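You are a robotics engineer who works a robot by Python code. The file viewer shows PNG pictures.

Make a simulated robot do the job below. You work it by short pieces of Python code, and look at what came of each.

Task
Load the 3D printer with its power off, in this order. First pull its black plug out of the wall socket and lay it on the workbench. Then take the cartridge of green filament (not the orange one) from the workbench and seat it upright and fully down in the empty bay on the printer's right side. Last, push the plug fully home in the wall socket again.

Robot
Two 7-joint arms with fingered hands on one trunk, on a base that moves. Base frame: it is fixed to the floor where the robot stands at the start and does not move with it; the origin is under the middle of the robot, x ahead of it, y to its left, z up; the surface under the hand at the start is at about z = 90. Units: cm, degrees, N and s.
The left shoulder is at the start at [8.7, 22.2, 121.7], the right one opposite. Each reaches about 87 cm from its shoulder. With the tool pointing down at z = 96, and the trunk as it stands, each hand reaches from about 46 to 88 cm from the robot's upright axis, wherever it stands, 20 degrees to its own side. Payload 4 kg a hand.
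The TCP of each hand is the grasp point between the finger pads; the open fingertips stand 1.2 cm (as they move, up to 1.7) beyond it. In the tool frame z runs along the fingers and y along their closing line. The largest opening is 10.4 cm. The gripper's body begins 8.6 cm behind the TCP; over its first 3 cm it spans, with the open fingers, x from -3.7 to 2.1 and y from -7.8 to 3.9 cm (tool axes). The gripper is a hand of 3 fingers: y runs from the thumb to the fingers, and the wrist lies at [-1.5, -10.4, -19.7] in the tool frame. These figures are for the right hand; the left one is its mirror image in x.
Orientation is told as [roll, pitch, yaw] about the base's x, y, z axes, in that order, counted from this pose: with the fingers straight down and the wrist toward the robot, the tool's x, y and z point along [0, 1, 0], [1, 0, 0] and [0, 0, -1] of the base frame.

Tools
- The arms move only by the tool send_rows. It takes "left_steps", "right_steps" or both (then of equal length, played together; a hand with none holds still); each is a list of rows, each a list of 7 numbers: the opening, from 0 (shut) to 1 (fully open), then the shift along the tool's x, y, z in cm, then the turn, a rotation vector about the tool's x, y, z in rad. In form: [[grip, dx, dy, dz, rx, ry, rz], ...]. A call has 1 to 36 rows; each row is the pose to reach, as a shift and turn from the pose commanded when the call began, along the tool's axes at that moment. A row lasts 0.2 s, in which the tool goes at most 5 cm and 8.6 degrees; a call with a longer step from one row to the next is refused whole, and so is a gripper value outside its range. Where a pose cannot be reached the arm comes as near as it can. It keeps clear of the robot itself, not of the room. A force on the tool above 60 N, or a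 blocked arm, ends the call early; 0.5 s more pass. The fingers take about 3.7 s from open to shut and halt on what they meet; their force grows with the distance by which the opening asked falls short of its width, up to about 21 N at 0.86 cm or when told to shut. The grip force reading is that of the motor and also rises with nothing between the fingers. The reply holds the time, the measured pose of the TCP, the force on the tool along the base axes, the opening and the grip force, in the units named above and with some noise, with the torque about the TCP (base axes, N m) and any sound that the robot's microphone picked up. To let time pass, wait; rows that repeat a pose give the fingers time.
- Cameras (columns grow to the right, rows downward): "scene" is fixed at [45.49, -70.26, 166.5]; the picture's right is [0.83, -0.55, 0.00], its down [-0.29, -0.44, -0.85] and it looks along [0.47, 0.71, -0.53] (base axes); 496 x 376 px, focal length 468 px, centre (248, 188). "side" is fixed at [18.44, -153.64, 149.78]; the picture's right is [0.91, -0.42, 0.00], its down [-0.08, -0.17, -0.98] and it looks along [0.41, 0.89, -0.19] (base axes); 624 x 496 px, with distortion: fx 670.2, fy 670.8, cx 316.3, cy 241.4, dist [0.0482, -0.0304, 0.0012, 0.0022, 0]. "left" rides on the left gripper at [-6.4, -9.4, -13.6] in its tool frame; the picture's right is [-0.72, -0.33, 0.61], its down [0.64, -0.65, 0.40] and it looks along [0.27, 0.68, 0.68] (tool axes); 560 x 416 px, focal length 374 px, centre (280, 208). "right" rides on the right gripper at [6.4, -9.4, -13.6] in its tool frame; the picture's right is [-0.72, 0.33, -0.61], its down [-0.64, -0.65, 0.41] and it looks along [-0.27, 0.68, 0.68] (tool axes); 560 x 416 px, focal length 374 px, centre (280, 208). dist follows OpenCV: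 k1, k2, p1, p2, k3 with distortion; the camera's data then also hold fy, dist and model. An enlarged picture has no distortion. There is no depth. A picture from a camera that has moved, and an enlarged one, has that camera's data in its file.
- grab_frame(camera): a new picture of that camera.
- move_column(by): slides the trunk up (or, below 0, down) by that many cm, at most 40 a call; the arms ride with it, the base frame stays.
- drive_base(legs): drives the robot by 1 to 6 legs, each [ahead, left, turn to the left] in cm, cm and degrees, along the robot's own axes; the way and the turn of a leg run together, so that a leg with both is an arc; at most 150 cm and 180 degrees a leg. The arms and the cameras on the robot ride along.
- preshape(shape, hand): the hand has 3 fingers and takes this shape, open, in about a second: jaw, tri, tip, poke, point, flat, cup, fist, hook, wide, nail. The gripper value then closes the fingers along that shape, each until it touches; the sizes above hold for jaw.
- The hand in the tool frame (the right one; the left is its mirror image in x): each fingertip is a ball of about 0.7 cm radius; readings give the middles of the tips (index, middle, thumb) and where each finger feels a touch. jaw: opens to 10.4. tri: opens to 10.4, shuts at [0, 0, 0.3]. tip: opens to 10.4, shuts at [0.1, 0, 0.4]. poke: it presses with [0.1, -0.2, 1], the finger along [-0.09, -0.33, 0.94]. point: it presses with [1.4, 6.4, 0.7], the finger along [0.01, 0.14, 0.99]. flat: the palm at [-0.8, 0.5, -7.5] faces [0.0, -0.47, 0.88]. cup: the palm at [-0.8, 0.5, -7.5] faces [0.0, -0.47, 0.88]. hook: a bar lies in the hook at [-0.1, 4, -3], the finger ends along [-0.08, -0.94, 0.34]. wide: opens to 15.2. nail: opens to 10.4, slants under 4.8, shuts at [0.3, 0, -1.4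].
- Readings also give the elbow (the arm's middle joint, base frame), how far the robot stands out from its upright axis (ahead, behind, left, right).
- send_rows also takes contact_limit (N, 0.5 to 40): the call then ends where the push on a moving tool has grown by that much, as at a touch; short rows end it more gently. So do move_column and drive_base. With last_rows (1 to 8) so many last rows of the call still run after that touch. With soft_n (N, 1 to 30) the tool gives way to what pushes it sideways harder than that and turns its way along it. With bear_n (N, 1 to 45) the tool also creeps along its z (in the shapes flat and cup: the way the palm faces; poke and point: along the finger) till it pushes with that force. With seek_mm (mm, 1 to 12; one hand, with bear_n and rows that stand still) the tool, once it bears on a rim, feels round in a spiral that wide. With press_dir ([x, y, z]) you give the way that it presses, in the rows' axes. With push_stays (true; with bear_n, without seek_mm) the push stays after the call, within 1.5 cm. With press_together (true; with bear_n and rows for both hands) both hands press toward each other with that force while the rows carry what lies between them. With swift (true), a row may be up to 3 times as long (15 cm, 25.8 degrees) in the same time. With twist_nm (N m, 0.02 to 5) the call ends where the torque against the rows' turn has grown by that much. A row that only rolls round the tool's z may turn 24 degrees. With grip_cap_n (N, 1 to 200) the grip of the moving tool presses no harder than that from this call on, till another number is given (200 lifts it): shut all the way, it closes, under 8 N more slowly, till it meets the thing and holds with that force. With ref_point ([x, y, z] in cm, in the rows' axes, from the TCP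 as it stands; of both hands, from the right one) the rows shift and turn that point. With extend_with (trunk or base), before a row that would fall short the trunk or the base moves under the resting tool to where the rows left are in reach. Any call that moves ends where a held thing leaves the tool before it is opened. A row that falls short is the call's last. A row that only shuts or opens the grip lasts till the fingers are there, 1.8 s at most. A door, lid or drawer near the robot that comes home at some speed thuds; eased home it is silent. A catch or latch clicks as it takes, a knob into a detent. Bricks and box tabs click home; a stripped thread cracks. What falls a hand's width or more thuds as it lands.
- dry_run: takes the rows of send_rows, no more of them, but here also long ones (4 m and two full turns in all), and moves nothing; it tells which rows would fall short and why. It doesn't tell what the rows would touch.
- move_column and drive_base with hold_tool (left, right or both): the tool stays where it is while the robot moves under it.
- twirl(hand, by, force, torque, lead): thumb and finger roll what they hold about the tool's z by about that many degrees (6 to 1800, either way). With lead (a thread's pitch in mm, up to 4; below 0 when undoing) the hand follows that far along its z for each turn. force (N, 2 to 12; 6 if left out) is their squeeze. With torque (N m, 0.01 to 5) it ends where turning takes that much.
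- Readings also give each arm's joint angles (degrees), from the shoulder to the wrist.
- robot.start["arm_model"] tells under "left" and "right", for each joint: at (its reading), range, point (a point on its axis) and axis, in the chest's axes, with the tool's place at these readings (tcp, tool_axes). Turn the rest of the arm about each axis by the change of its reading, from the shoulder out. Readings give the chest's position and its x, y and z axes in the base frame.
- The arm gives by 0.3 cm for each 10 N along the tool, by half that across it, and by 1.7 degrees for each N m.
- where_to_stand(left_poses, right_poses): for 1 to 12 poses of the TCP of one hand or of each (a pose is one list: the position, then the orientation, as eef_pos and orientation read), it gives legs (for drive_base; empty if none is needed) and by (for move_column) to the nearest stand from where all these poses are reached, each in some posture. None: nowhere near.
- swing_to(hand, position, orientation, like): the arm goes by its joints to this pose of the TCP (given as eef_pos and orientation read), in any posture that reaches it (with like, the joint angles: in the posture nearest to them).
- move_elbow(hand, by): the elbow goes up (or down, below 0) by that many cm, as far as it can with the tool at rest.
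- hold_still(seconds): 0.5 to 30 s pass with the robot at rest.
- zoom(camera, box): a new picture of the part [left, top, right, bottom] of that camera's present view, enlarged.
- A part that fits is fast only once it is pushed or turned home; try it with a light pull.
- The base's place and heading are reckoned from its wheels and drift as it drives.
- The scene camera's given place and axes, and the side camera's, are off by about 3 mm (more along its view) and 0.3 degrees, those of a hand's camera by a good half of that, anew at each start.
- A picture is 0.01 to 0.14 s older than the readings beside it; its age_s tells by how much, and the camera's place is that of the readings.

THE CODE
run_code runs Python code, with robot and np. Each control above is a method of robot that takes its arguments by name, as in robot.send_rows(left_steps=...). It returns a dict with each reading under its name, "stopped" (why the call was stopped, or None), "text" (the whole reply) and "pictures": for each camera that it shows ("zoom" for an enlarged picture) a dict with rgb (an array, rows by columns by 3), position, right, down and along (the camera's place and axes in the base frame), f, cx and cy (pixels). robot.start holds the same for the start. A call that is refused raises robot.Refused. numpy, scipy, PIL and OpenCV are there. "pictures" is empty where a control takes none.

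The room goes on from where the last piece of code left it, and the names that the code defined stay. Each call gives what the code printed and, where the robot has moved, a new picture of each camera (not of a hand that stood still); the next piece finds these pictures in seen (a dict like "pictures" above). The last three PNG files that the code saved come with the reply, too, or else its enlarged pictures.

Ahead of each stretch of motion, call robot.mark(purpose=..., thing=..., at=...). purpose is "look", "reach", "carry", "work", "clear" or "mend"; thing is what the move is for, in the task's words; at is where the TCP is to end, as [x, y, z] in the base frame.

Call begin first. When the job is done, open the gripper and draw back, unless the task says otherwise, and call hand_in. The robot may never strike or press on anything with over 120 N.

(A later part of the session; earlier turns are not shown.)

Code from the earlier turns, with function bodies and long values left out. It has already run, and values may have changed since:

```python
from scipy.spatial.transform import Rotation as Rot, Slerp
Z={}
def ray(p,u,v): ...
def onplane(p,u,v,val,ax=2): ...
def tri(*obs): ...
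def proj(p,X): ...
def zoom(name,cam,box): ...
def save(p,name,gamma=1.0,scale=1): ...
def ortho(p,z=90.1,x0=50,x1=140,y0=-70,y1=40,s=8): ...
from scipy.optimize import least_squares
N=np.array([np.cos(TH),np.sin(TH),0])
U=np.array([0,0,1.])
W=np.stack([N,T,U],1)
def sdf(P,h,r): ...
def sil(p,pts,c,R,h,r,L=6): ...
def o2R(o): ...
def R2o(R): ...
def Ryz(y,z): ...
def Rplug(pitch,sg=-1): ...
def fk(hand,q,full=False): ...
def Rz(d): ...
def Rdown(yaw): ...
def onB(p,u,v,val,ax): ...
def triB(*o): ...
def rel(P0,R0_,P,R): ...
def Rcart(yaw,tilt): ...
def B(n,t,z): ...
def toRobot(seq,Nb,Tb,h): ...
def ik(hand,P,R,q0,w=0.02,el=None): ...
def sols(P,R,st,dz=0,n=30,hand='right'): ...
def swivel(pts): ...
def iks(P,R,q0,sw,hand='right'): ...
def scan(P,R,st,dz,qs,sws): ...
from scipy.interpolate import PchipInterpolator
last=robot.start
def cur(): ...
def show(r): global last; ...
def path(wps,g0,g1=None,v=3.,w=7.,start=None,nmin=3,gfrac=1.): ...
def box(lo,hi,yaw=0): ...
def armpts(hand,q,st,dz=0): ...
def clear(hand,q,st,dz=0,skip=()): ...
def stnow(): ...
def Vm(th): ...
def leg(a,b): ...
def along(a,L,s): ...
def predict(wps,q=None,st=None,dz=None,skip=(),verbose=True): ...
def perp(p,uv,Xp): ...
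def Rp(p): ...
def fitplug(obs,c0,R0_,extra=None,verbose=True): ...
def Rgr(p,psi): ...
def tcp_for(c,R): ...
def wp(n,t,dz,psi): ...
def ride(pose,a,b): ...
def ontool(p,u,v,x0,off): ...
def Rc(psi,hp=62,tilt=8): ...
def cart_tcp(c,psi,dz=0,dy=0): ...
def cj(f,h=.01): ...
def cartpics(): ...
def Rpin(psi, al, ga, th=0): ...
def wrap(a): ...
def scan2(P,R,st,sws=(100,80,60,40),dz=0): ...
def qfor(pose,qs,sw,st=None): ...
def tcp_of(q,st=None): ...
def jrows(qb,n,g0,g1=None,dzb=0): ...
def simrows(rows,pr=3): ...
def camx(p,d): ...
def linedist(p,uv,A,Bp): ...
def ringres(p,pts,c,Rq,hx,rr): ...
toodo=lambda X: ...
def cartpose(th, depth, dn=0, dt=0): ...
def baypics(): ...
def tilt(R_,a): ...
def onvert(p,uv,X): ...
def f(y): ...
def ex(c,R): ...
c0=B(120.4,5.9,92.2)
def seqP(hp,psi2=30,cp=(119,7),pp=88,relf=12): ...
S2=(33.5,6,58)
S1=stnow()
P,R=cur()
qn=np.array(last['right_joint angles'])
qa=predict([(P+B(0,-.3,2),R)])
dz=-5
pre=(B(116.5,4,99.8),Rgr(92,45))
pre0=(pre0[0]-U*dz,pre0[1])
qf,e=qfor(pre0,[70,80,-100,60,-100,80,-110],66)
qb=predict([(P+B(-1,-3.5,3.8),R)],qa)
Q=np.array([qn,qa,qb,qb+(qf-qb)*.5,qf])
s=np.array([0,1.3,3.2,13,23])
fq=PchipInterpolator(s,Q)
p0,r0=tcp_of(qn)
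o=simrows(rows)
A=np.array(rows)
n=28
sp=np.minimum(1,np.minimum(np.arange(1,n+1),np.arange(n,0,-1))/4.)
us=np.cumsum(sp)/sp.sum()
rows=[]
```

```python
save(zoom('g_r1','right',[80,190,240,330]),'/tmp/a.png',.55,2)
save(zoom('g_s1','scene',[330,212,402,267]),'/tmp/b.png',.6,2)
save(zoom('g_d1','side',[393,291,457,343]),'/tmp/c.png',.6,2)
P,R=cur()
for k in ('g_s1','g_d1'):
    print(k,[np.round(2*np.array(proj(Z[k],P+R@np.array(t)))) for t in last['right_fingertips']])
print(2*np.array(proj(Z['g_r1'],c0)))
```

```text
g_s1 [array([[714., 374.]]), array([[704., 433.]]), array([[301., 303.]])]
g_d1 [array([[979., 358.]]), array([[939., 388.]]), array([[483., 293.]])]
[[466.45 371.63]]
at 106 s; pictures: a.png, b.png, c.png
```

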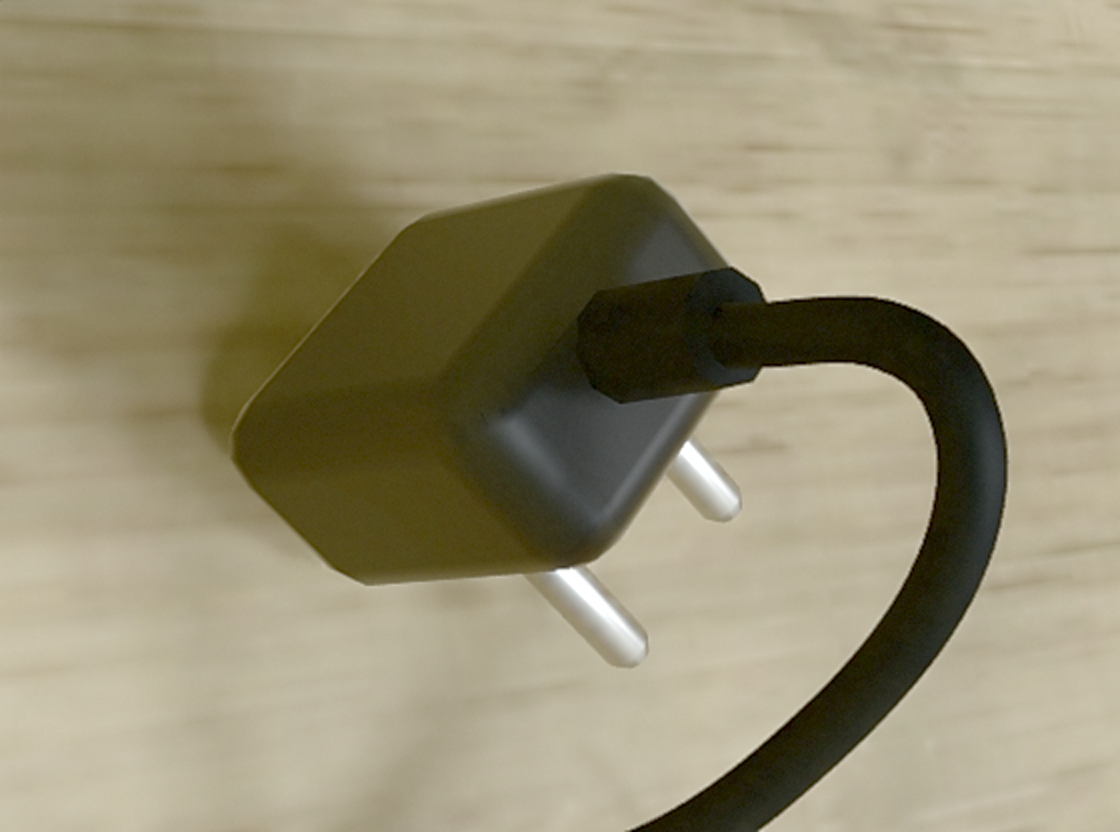

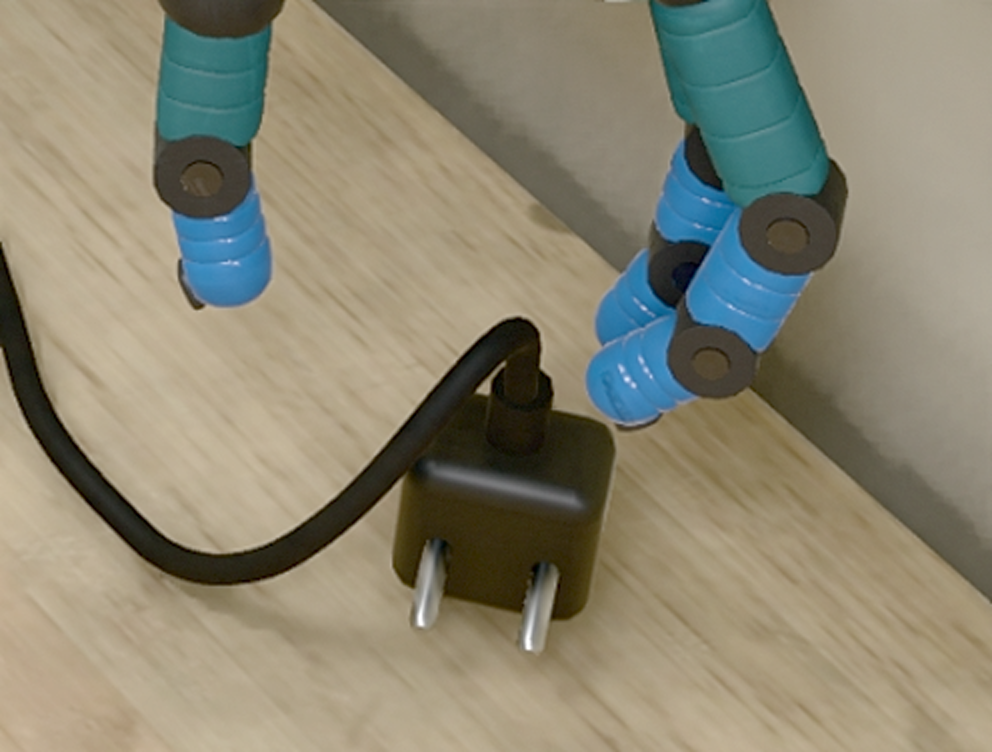

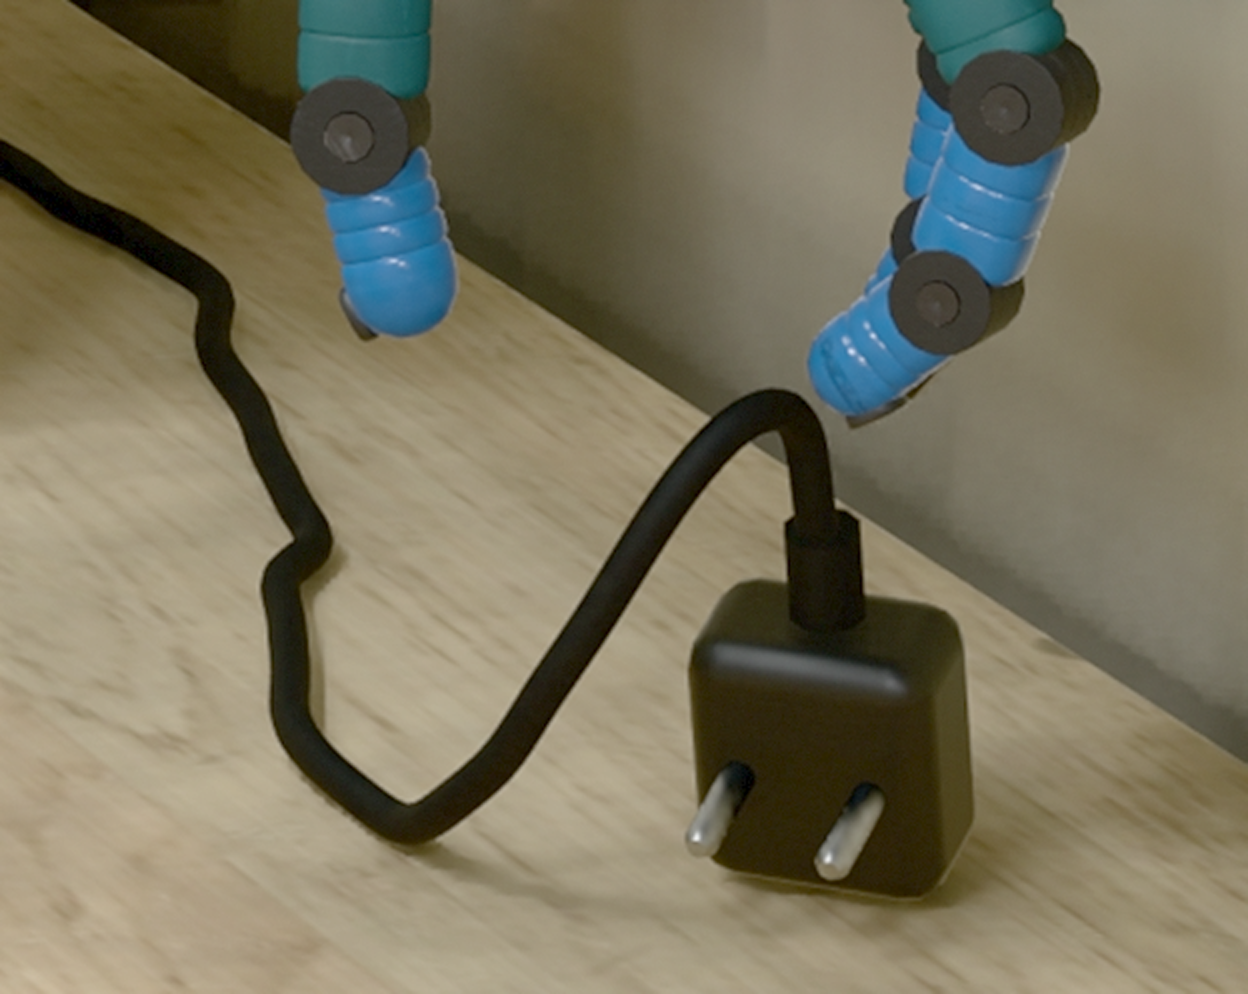

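```python
tips=[P+R@np.array(t) for t in last['right_fingertips']]
ob=[('g_s1',(230,264),2),('g_s1',(628,383),1),('g_s1',(636,322),0),('g_d1',(402,281),2),('g_d1',(862,362),1)]
s_=least_squares(lambda d:np.concatenate([perp(Z[k],uv,tips[i]-d) for k,uv,i in ob]+[.1*(d-B(.4,-1.3,.2))]),np.zeros(3));doff=s_.x;print('odo-fixed',doff@W,np.abs(s_.fun).max())
o_r=[(232,445),(240,415),(320,325),(405,230),(425,216),(520,193),(615,174),(650,180),(690,222),(725,262),(690,437),(640,508),(605,552),(575,567),(470,578),(365,584),(335,570),(285,520),(240,468)]
o_s=[(403,480),(397,525),(393,565),(402,583),(480,606),(565,619),(585,608),(602,530),(617,450),(608,425),(570,410)]
o_d=[(690,670),(695,640),(725,595),(755,579),(900,600),(945,607),(962,630),(968,720),(974,820),(945,880),(920,898),(780,880),(730,870),(697,770)]
R0p=Rz(45)@Rp(164)
ex=lambda c,Rr:np.r_[perp(Z['g_r1'],(626,646),c+Rr@[2.9,.95,0]),perp(Z['g_r1'],(722,502),c+Rr@[2.9,-.95,0])]
c1,Rq1=fitplug([(Z['g_r1'],o_r,0)],c0,R0p,ex)
c1,Rq1=fitplug([(Z['g_r1'],o_r,0)],c0,R0p,lambda c,Rr:np.r_[ex(c,Rr),c[2]-92.25])
c1,Rq1=fitplug([(Z['g_r1'],o_r,0),(Z['g_s1'],o_s,-doff),(Z['g_d1'],o_d,-doff)],c0,R0p,ex)
print(W.T@Rq1)
```

```text
odo-fixed [ 0.29 -1.71  0.16] 0.13518016198647587
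plug [120.19   5.75  92.57] yaw,roll,pitch [ 44.41   0.54 163.39] res 0.031684722456995607 0.01672968071657428
plug [120.25   5.62  92.3 ] yaw,roll,pitch [ 45.02   1.69 162.83] res 0.05334798813985209 0.022426249393595214
plug [120.34   5.54  92.23] yaw,roll,pitch [ 44.11   0.6  162.67] res 0.1788451929036432 0.06572831095322315
[[-0.69 -0.7   0.21]
 [-0.66  0.72  0.21]
 [-0.3   0.01 -0.95]]
at 106 s; pictures: none, as the robot has not moved
```

```python
c0=B(120.28,5.6,92.27);R1=Rgr(110,44.5);P1=tcp_for(c0,R1)
wps=[(P1+B(-.3,-.2,4.5),Rgr(103,44.5)),(P1,R1)]
predict(wps,skip=('bench',))
rows=path(wps,.355,.33,v=1.6,w=4)
t=robot.dry_run(right_steps=rows)['text'];print(t)
if t.startswith('every row'):
    robot.mark(purpose='reach',thing='black plug',at=[float(a) for a in P1])
    show(robot.send_rows(right_steps=rows))
    save(zoom('g_r2','right',[130,180,350,400]),'/tmp/a.png',.55,2)
    save(zoom('g_s2','scene',[330,212,402,267]),'/tmp/b.png',.6,2)
    save(zoom('g_d2','side',[400,298,464,350]),'/tmp/c.png',.6,2)
```

```text
[120.15   5.7   97.04] [  88.   88. -114.   57.  -97.   83.  -94.] err 0.0 sw 55 (3.1, 'shelf', 'fore')
[120.45   5.9   92.54] [  80.   78. -114.   44.  -92.   83. -101.] err 0.0 sw 48 (2.7, 'wall', 'finger')
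every row is in reach
right fingertips at the last pose, as now bent (base frame): [[122.3, -14.8, 92.0], [121.0, -15.8, 92.6], [117.8, -9.6, 92.3]]
stopped None t 109.0 | TCP base [119.83 -12.45  92.56] bench [120.33   5.82  92.56] ori [-19.9, 0.0, -54.3]
 F bench [-0.18 -0.13 -0.1 ] M [ 0.01 -0.01  0.  ] width 5.15 grip 0.0 tips [[0.6, 3.17, 0.35], [-1.12, 3.29, 0.4], [0.02, -3.31, 0.29]]
 q [79.4, 76.8, -114.1, 42.7, -91.9, 82.4, -100.7] elbow [ 89.09   3.47 120.66] base [34.15, 1.01, 49.4] chest [34.37, 1.01, 115.46]
  right joints allow a turn about the tool's z of : [10.0, -60.0]
at 109 s; pictures: scene, right, side, a.png, b.png, c.png
```

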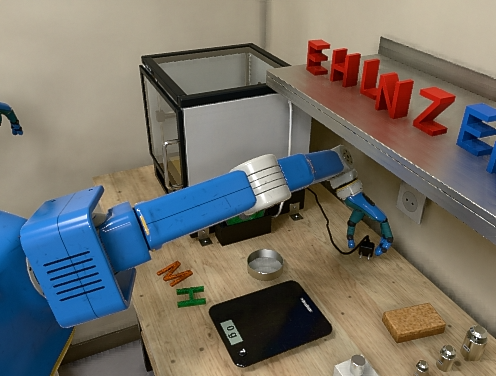

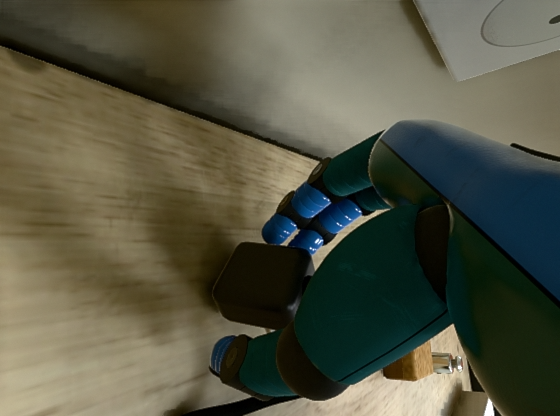

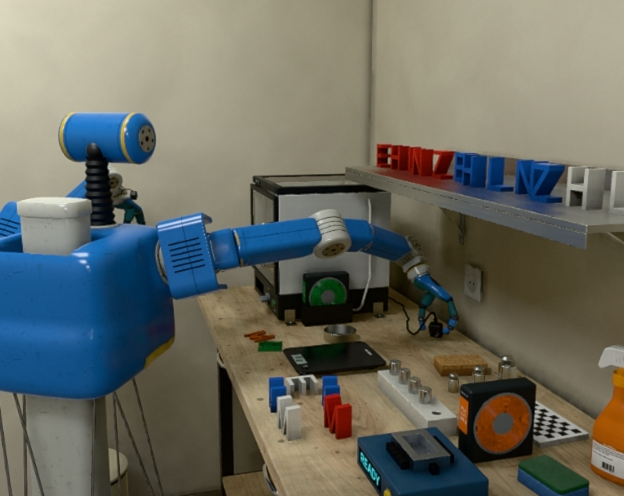

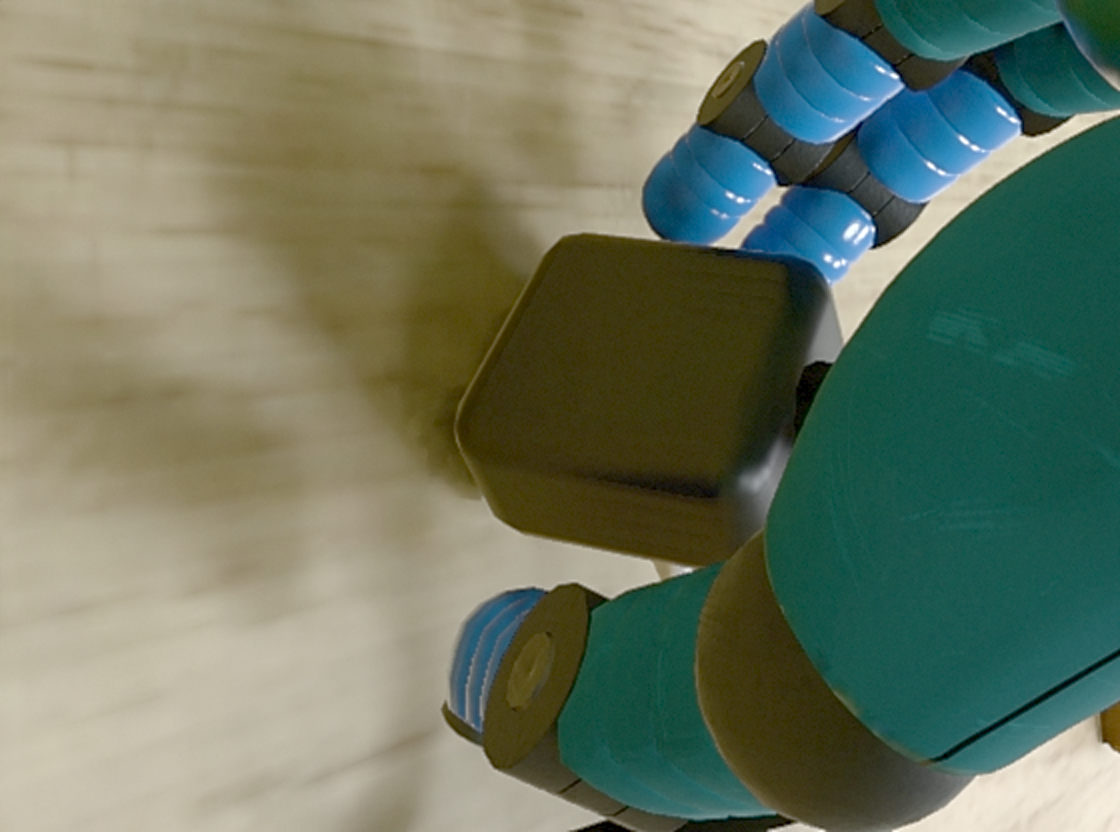

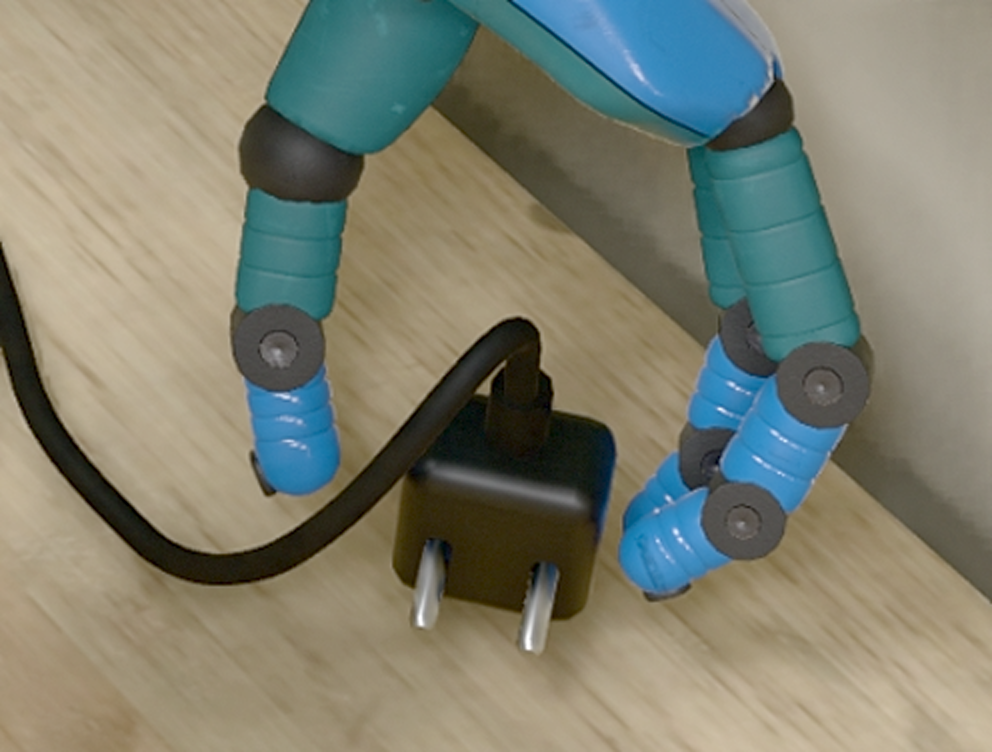

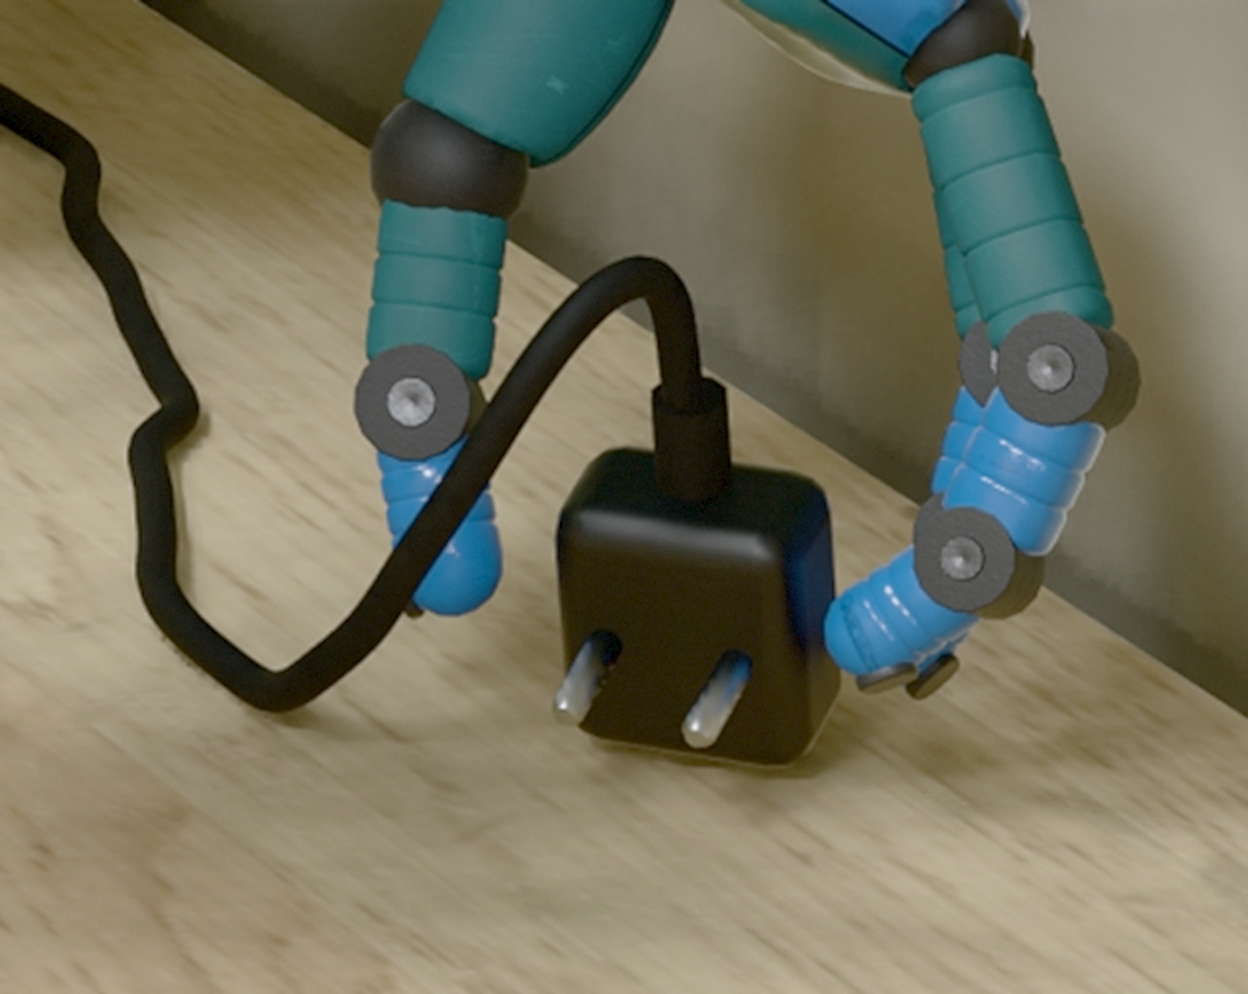

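```python
P,R=cur();tips=[P+R@np.array(t) for t in last['right_fingertips']]
ob=[('g_s2',(298,455),2),('g_s2',(659,552),1),('g_d2',(451,561),2),('g_d2',(876,626),1)]
s_=least_squares(lambda d:np.concatenate([perp(Z[k],uv,tips[i]-d) for k,uv,i in ob]+[.1*(d-doff)]),np.zeros(3));doff2=s_.x;print('odo-fixed',doff2@W,np.abs(s_.fun).max())
o_r2=[(455,432),(460,405),(505,325),(548,252),(562,238),(585,233),(690,243),(790,255),(825,275),(840,330),(470,475),(495,515),(520,532),(600,549),(690,567)]
c2,Rq2=fitplug([(Z['g_r2'],o_r2,0),(Z['g_r1'],o_r,0)],c0,R0p,ex);print(R.T@(c2-P),[(Rq2.T@(t-c2)).round(2) for t in tips])
c2,Rq2=fitplug([(Z['g_r2'],o_r2,0),(Z['g_s1'],o_s,-doff2),(Z['g_d1'],o_d,-doff2)],c0,R0p);print(R.T@(c2-P),[(Rq2.T@(t-c2)).round(2) for t in tips])
```

```text
odo-fixed [ 0.31 -1.98  0.16] 0.10489950642885049
plug [120.27   5.65  92.4 ] yaw,roll,pitch [ 44.38   0.86 162.61] res 0.11912105970526543 0.04374186471573468
[-0.09  0.08  0.2 ] [array([-0.48, -3.1 ,  0.49]), array([ 0.92, -3.21, -0.51]), array([-0.02,  3.38,  0.19])]
plug [120.41   5.35  92.19] yaw,roll,pitch [ 44.27  -0.24 164.39] res 0.17225246207020473 0.07426394517581385
[-0.13  0.39  0.44] [array([-0.65, -2.78,  0.37]), array([ 0.78, -2.9 , -0.59]), array([-0.2 ,  3.7 , -0.05])]
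at 109 s; pictures: none, as the robot has not moved
```

```python
d=R.T@(-.14*Rq2[:,0])+[0,.12,0];print(d)
show(robot.send_rows(right_steps=[[.3,*map(float,d),0,0,0],[0,*map(float,d),0,0,0]],grip_cap_n=12));print(last['right_touch'])
save(zoom('g_r3','right',[130,180,350,400]),'/tmp/a.png',.55,2)
save(zoom('g_d3','side',[400,298,464,350]),'/tmp/c.png',.6,2)
for psi2 in (25,35,44):
    print(psi2);predict(seqP(110,psi2,(119.5,6.5),97,2)[2:4],skip=('bench',))
```

```text
[ 0.11  0.12 -0.08]
stopped None t 110.7 | TCP base [120.14 -12.47  92.68] bench [120.64   5.85  92.68] ori [-19.9, 0.0, -54.3]
 F bench [-0.35 -0.36  0.4 ] M [-0.01 -0.   -0.01] width 3.12 grip 12.2 tips [[0.58, 2.21, 0.34], [-1.15, 2.25, 0.42], [-0.03, -2.38, 0.34]]
 q [79.1, 76.4, -114.0, 41.6, -91.7, 82.4, -101.4] elbow [ 88.85   3.5  120.64] base [34.15, 1.01, 49.4] chest [34.36, 1.0, 115.46]
  right_touch : [[0.62, 1.7, 0.36], [-1.06, 1.8, 0.42], [-0.04, -1.69, 0.34]]
  right joints allow a turn about the tool's z of : [10.0, -60.0]
[[0.62, 1.7, 0.36], [-1.06, 1.8, 0.42], [-0.04, -1.69, 0.34]]
25
[119.35   6.54  93.71] [  81.  107. -116.  101. -143.   64.   -1.] err 0.0 sw 54 (3.0, 'wall', 'finger')
[119.71   6.71  93.63] [  80.   80. -110.   46.  -91.   88.  -80.] err 0.0 sw 52 (3.8, 'wall', 'cam')
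35
[119.34   6.51  93.71] [  80.  111. -116.  102. -150.   54.   -5.] err 0.0 sw 53 (3.0, 'wall', 'finger')
[119.67   6.74  93.63] [  83.   85. -112.   55.  -95.   83.  -83.] err 0.0 sw 53 (4.6, 'wall', 'finger')
44
[119.34   6.49  93.71] [  80.  114. -118.  102. -155.   43.   -7.] err 0.0 sw 52 (2.9, 'wall', 'finger')
[119.63   6.76  93.63] [  85.   89. -113.   62.  -98.   78.  -86.] err 0.0 sw 54 (4.1, 'wall', 'finger')
at 111 s; pictures: scene, right, side, a.png, c.png
```

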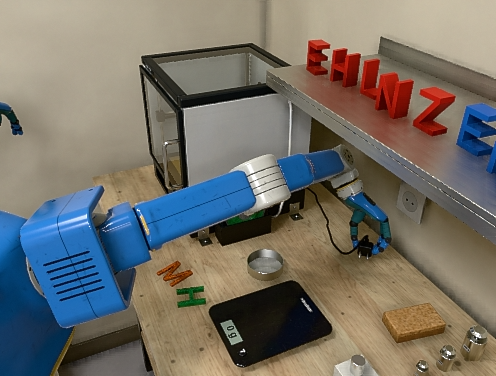

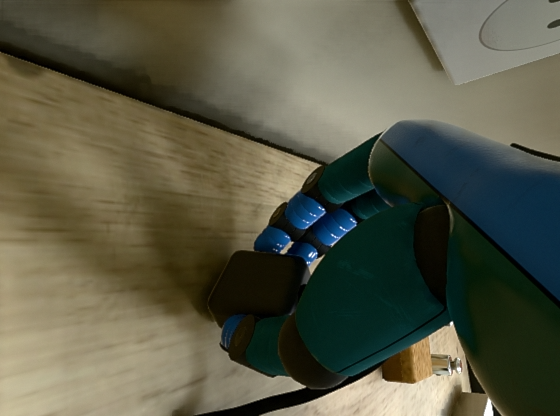

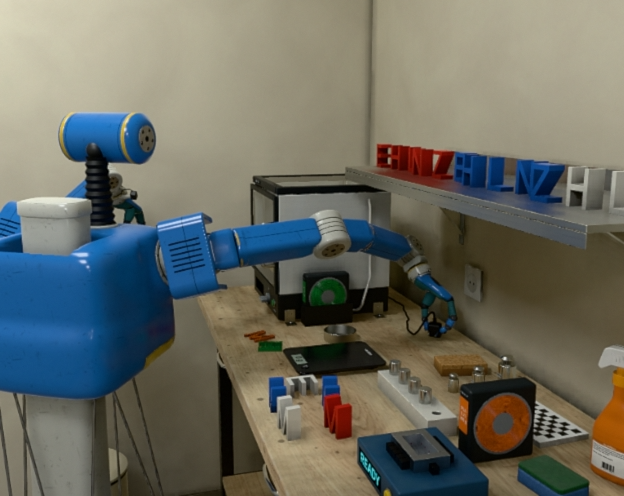

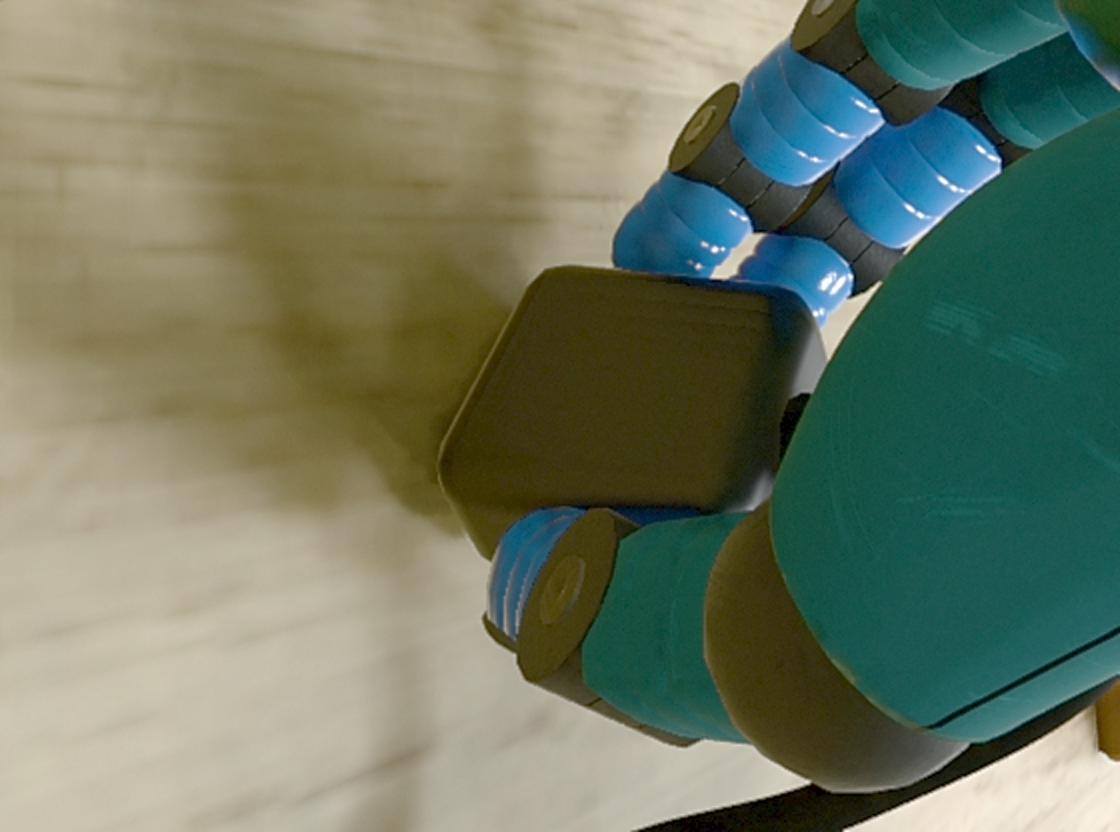

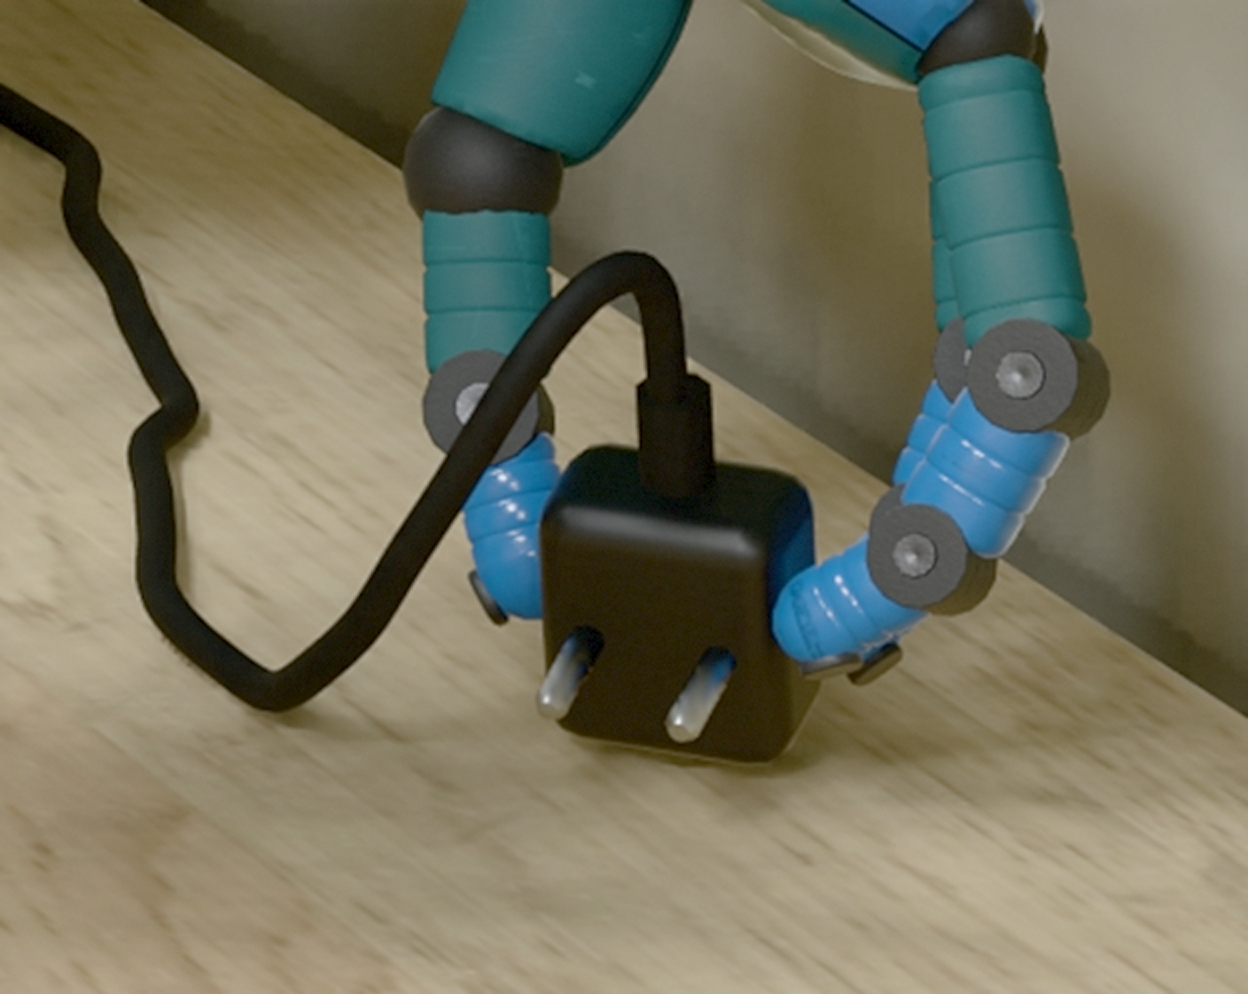

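```python
psi=25;cp=B(119.3,7,93.75)
Ra=Rgr(95,40);R2=Rgr(39,psi)
wps=[(tcp_for(B(120.2,6,93.6),Ra),Ra),(tcp_for(cp,R2),R2)]
predict(wps,skip=('bench',))
rows=path(wps,0,v=2,w=6)
t=robot.dry_run(right_steps=rows)['text'];print(t,len(rows))
if t.startswith('every row'):
    robot.mark(purpose='carry',thing='black plug',at=[float(a) for a in wps[-1][0]])
    show(robot.send_rows(right_steps=rows))
    save(zoom('g_r4','right',[130,180,350,400]),'/tmp/a.png',.55,2)
    save(zoom('g_s4','scene',[322,212,394,267]),'/tmp/b.png',.6,2)
    save(zoom('g_d4','side',[393,298,457,350]),'/tmp/c.png',.6,2)
```

```text
[120.33   6.24  93.95] [  85.   90. -113.   62.  -98.   77.  -82.] err 0.0 sw 54 (2.9, 'wall', 'finger')
[119.12   7.03  94.15] [  80.  107. -116.  102. -148.   65.    5.] err 0.0 sw 53 (4.5, 'wall', 'finger')
every row is in reach
right fingertips at the last pose, as now bent (base frame): [[120.1, -12.9, 94.3], [119.1, -13.3, 93.0], [118.3, -8.6, 93.9]] 16
stopped None t 114.8 | TCP base [118.78 -10.96  94.2 ] bench [119.07   7.13  94.2 ] ori [50.9, -0.3, -73.6]
 F bench [-0.81 -1.34 -0.9 ] M [-0.01  0.02  0.04] width 3.12 grip 12.4 tips [[0.58, 2.21, 0.34], [-1.15, 2.25, 0.42], [-0.03, -2.38, 0.34]]
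 q [78.3, 105.6, -113.9, 102.0, -147.7, 65.8, 4.8] elbow [ 84.81 -11.6  124.76] base [34.15, 1.01, 49.4] chest [34.2, 1.09, 115.43]
  right_touch : [[0.63, 1.73, 0.42], [-1.15, 1.8, 0.42], [0.02, -1.88, 0.22]]
  right joints allow a turn about the tool's z of : [300.0, -10.0]
at 115 s; pictures: scene, right, side, a.png, b.png, c.png
```

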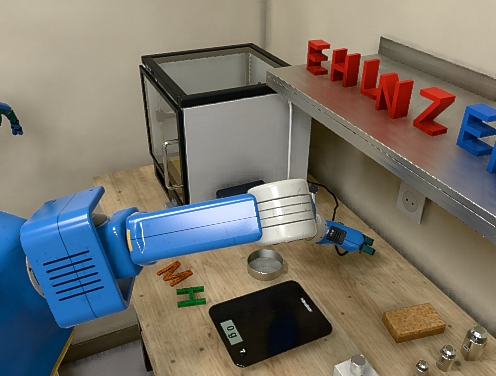

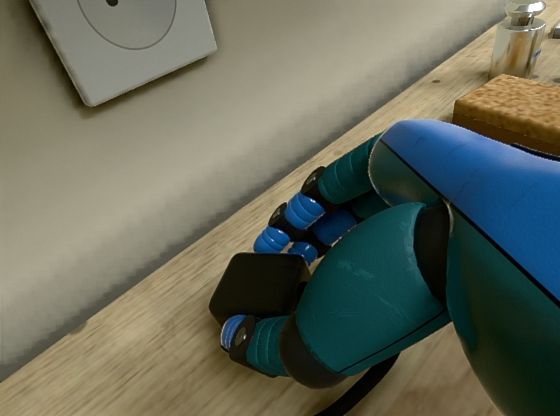

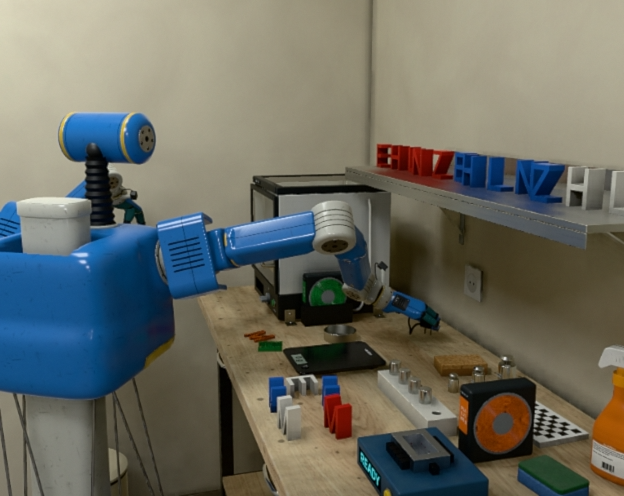

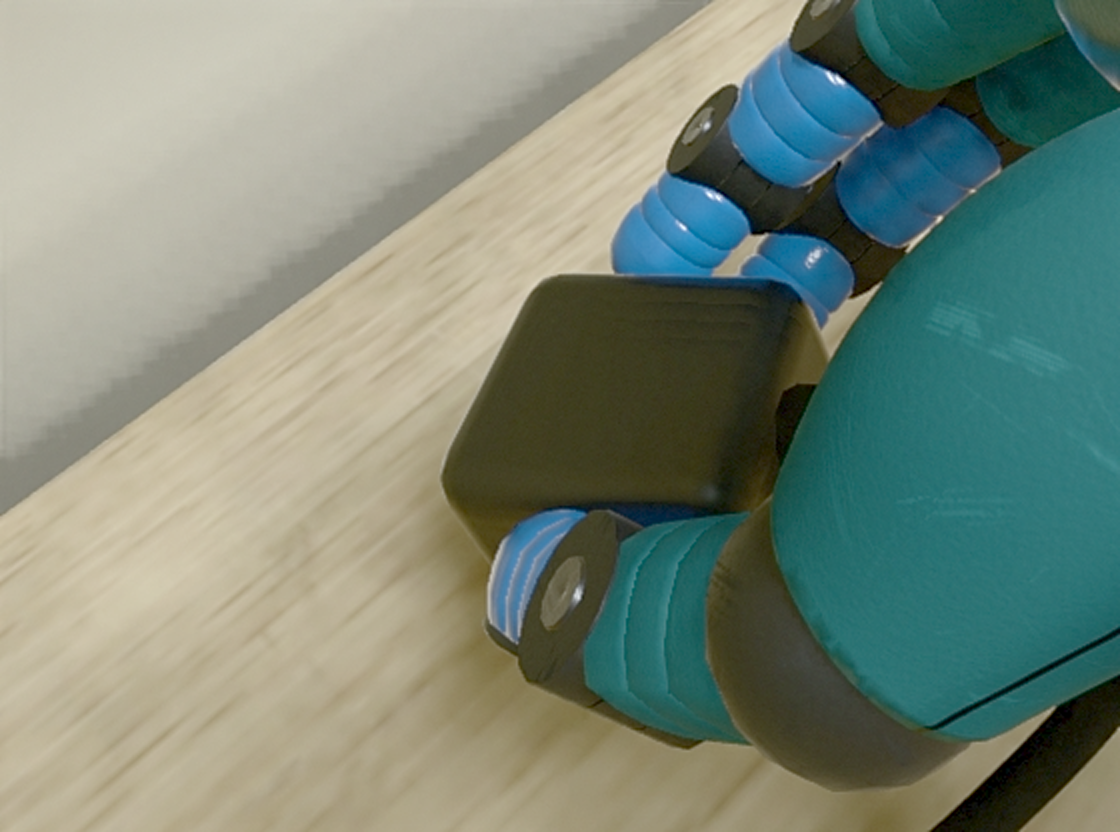

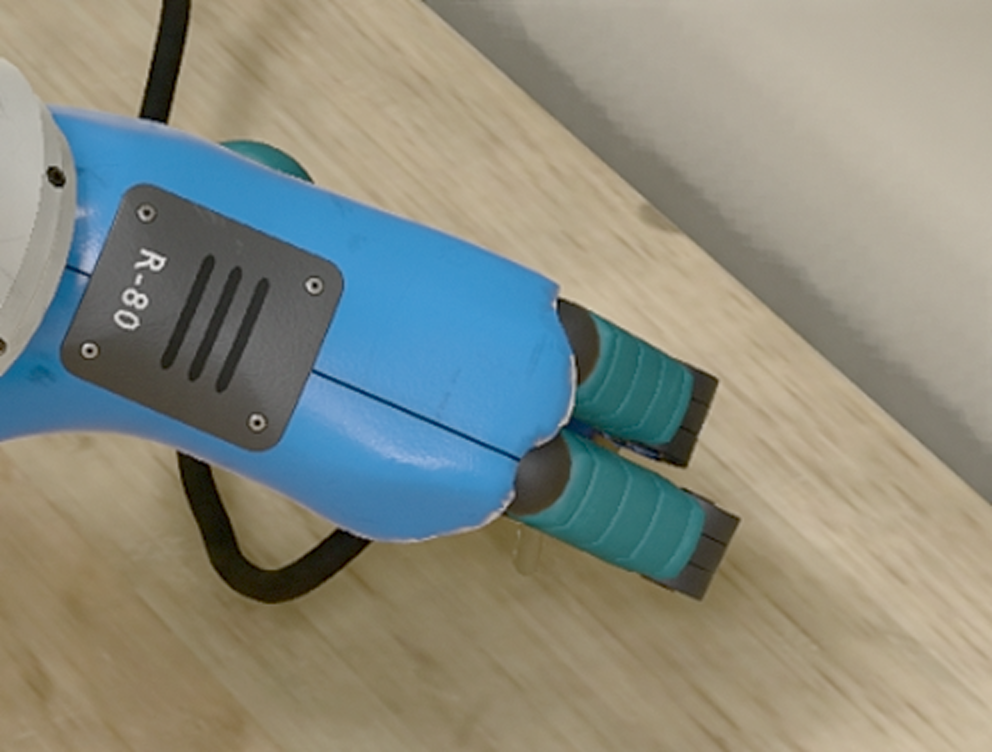

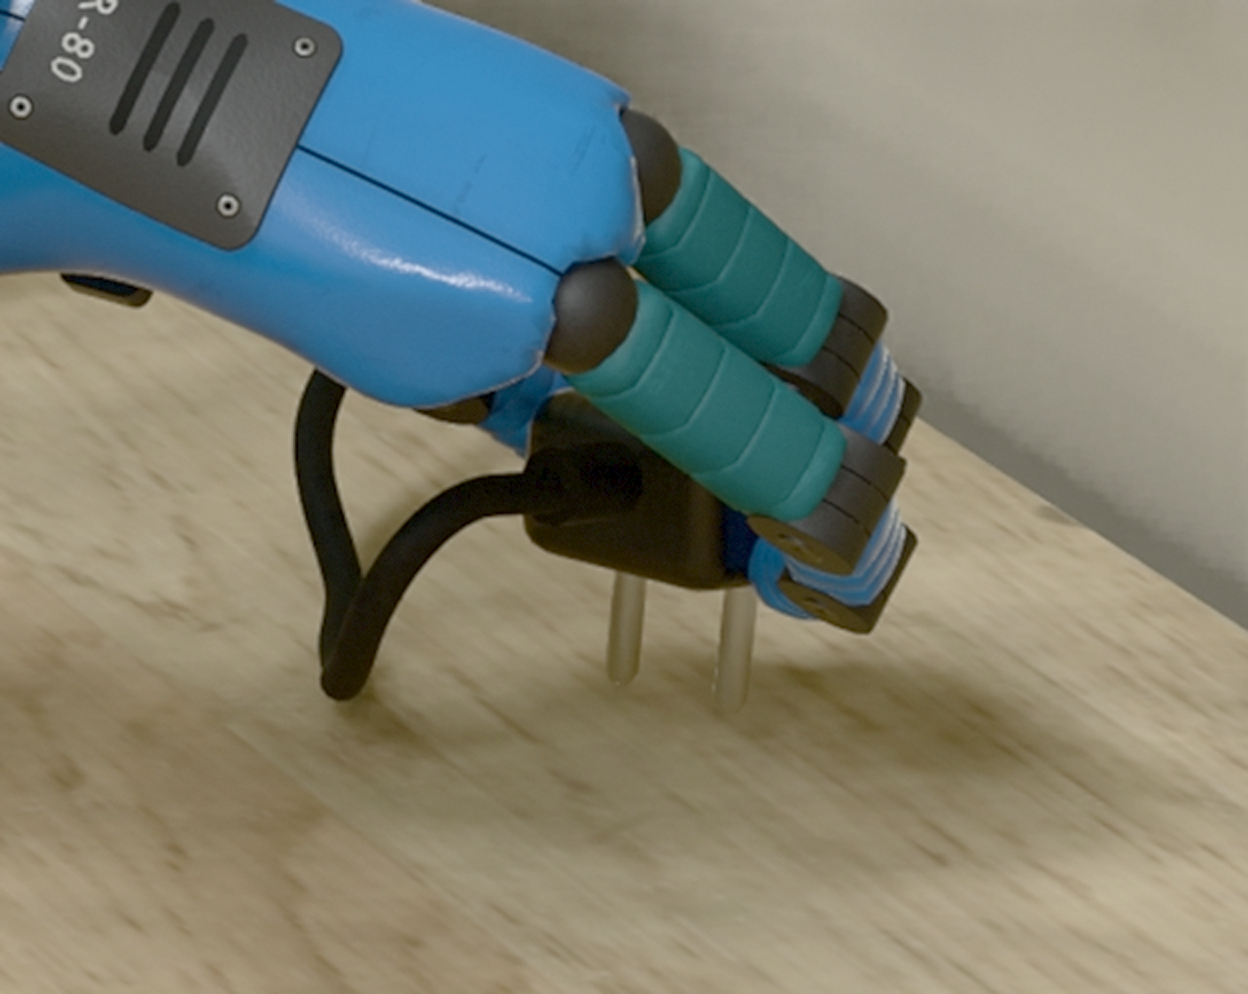

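```python
P,R=cur()
o_r4=[(441,478),(450,450),(490,372),(535,292),(552,276),(660,276),(770,279),(798,292),(820,335),(460,520),(488,560)]
o_d4=[(526,520),(535,543),(560,557),(690,588),(740,585),(530,440),(545,402)]
dof=B(.3,-1.8,.16)
ex4=lambda c,Rr:np.r_[perp(Z['g_d4'],(622,669),c-dof+Rr@[2.9,.95,0]),perp(Z['g_d4'],(731,695),c-dof+Rr@[2.9,-.95,0])]
def inhand(c,Rq):
    P,R=cur();Rr=R.T@Rq;print('in tool: c',R.T@(c-P),'pins',Rr[:,0],'y',Rr[:,1],'rel',np.degrees(np.arctan2(Rr[0,0],Rr[2,0])).round(1))
c4,Rq4=fitplug([(Z['g_r4'],o_r4,0)],cp,Rz(25)@Rp(95),lambda c,Rr:np.r_[R[:,1]@(c-P),Rr[:,0]@R[:,1],Rr[:,2]@R[:,1]]);inhand(c4,Rq4)
c4,Rq4=fitplug([(Z['g_r4'],o_r4,0),(Z['g_d4'],o_d4,-dof)],cp,Rz(25)@Rp(95),ex4);inhand(c4,Rq4)
print([((c4+Rq4@[2.9,s*.95,0])@W).round(2) for s in (1,-1)])
```

```text
plug [119.09   7.23  93.54] yaw,roll,pitch [27.3   1.03 98.06] res 0.10325643997383926 0.04946971368352067
in tool: c [-0.47 -0.09  0.46] pins [-0.86 -0.02  0.52] y [-0.01 -1.   -0.04] rel -59.0
plug [119.05   7.27  93.58] yaw,roll,pitch [28.69 -1.35 97.65] res 0.08431802492532103 0.03545677079869822
in tool: c [-0.46 -0.13  0.42] pins [-0.85  0.03  0.52] y [-0.05 -1.   -0.04] rel -58.5
[array([118.29,   7.86,  90.68]), array([119.2 ,   6.19,  90.73])]
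at 115 s; pictures: none, as the robot has not moved
```

```python
piv=np.array([-.2,0,.37]);P,R=cur();pv=P+R@piv
Rb=Rgr(34,psi)
robot.mark(purpose='work',thing='black plug',at=[float(a) for a in pv-U*.35])
rows=path([(pv-U*.38-Rb@piv,Rb)],0,v=2,w=6);rows+=[rows[-1]]*2
show(robot.send_rows(right_steps=rows,bear_n=4.5,press_dir=[float(a) for a in R.T@-U]))
P,R=cur();pv=P+R@piv;dd=-Rz(psi)@N
Rc=Rgr(64,psi)
def pivrows(pv1,R1,n,g=0):
    P,R=cur();pv0=P+R@piv;sl=Slerp([0,1],Rot.from_matrix([R,R1]))
    sp=np.minimum(1,np.minimum(np.arange(1,n+1),np.arange(n,0,-1))/3.);us=np.minimum(np.cumsum(sp)/sp.sum(),1)
    return [[g]+[float(a) for a in rel(P,R,pv0+(pv1-pv0)*u-sl(u).as_matrix()@piv,sl(u).as_matrix())] for u in us]
if last['right_ft_force'][2]>2.5:
    rows=[[0,0,0,0,0,0,0]]+pivrows(pv+dd*.35,Rc,8)
    show(robot.send_rows(right_steps=rows,bear_n=4.5,press_dir=[float(a) for a in R.T@-U],grip_cap_n=5.5))
save(zoom('g_r5','right',[130,180,350,400]),'/tmp/a.png',.55,2)
save(zoom('g_d5','side',[393,298,457,350]),'/tmp/c.png',.6,2)
```

```text
stopped None t 116.2 | TCP base [118.8  -11.06  93.51] bench [119.11   7.04  93.51] ori [56.1, 0.3, -73.7]
 F bench [-0.53  0.83  4.  ] M [-0.01  0.02  0.03] width 3.24 grip 12.4 tips [[0.58, 2.21, 0.34], [-0.96, 2.3, 0.41], [0.14, -2.23, 0.31]]
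 q [75.5, 104.3, -114.8, 102.6, -154.1, 65.9, 14.5] elbow [ 85.32 -11.15 124.25] base [34.15, 1.01, 49.4] chest [34.17, 0.89, 115.45]
  left_mean force : [-0.25, -0.2, -0.03]
  right_mean force : [-0.46, -0.87, 4.89]
  right_touch : [[0.48, 1.83, 0.44], [-0.91, 1.82, 0.42], [0.07, -1.86, 0.27]]
  right joints allow a turn about the tool's z of : [300.0, -10.0]
stopped None t 118.5 | TCP base [118.69 -11.05  93.17] bench [119.     7.03  93.17] ori [25.9, 0.2, -73.9]
 F bench [ 0.57 -0.42  2.  ] M [ 0.02  0.   -0.01] width 3.09 grip 5.6 tips [[0.58, 2.21, 0.34], [-0.96, 2.3, 0.41], [0.09, -2.48, 0.22]]
 q [81.6, 101.3, -110.0, 89.0, -118.8, 69.1, -31.0] elbow [ 86.25  -9.21 124.86] base [34.15, 1.01, 49.4] chest [34.16, 1.04, 115.47]
  right_touch : [[0.62, 1.68, 0.44], [-1.03, 1.73, 0.39], [0.01, -1.85, 0.25]]
  right joints allow a turn about the tool's z of : [240.0, -60.0]
at 119 s; pictures: scene, right, side, a.png, c.png
```

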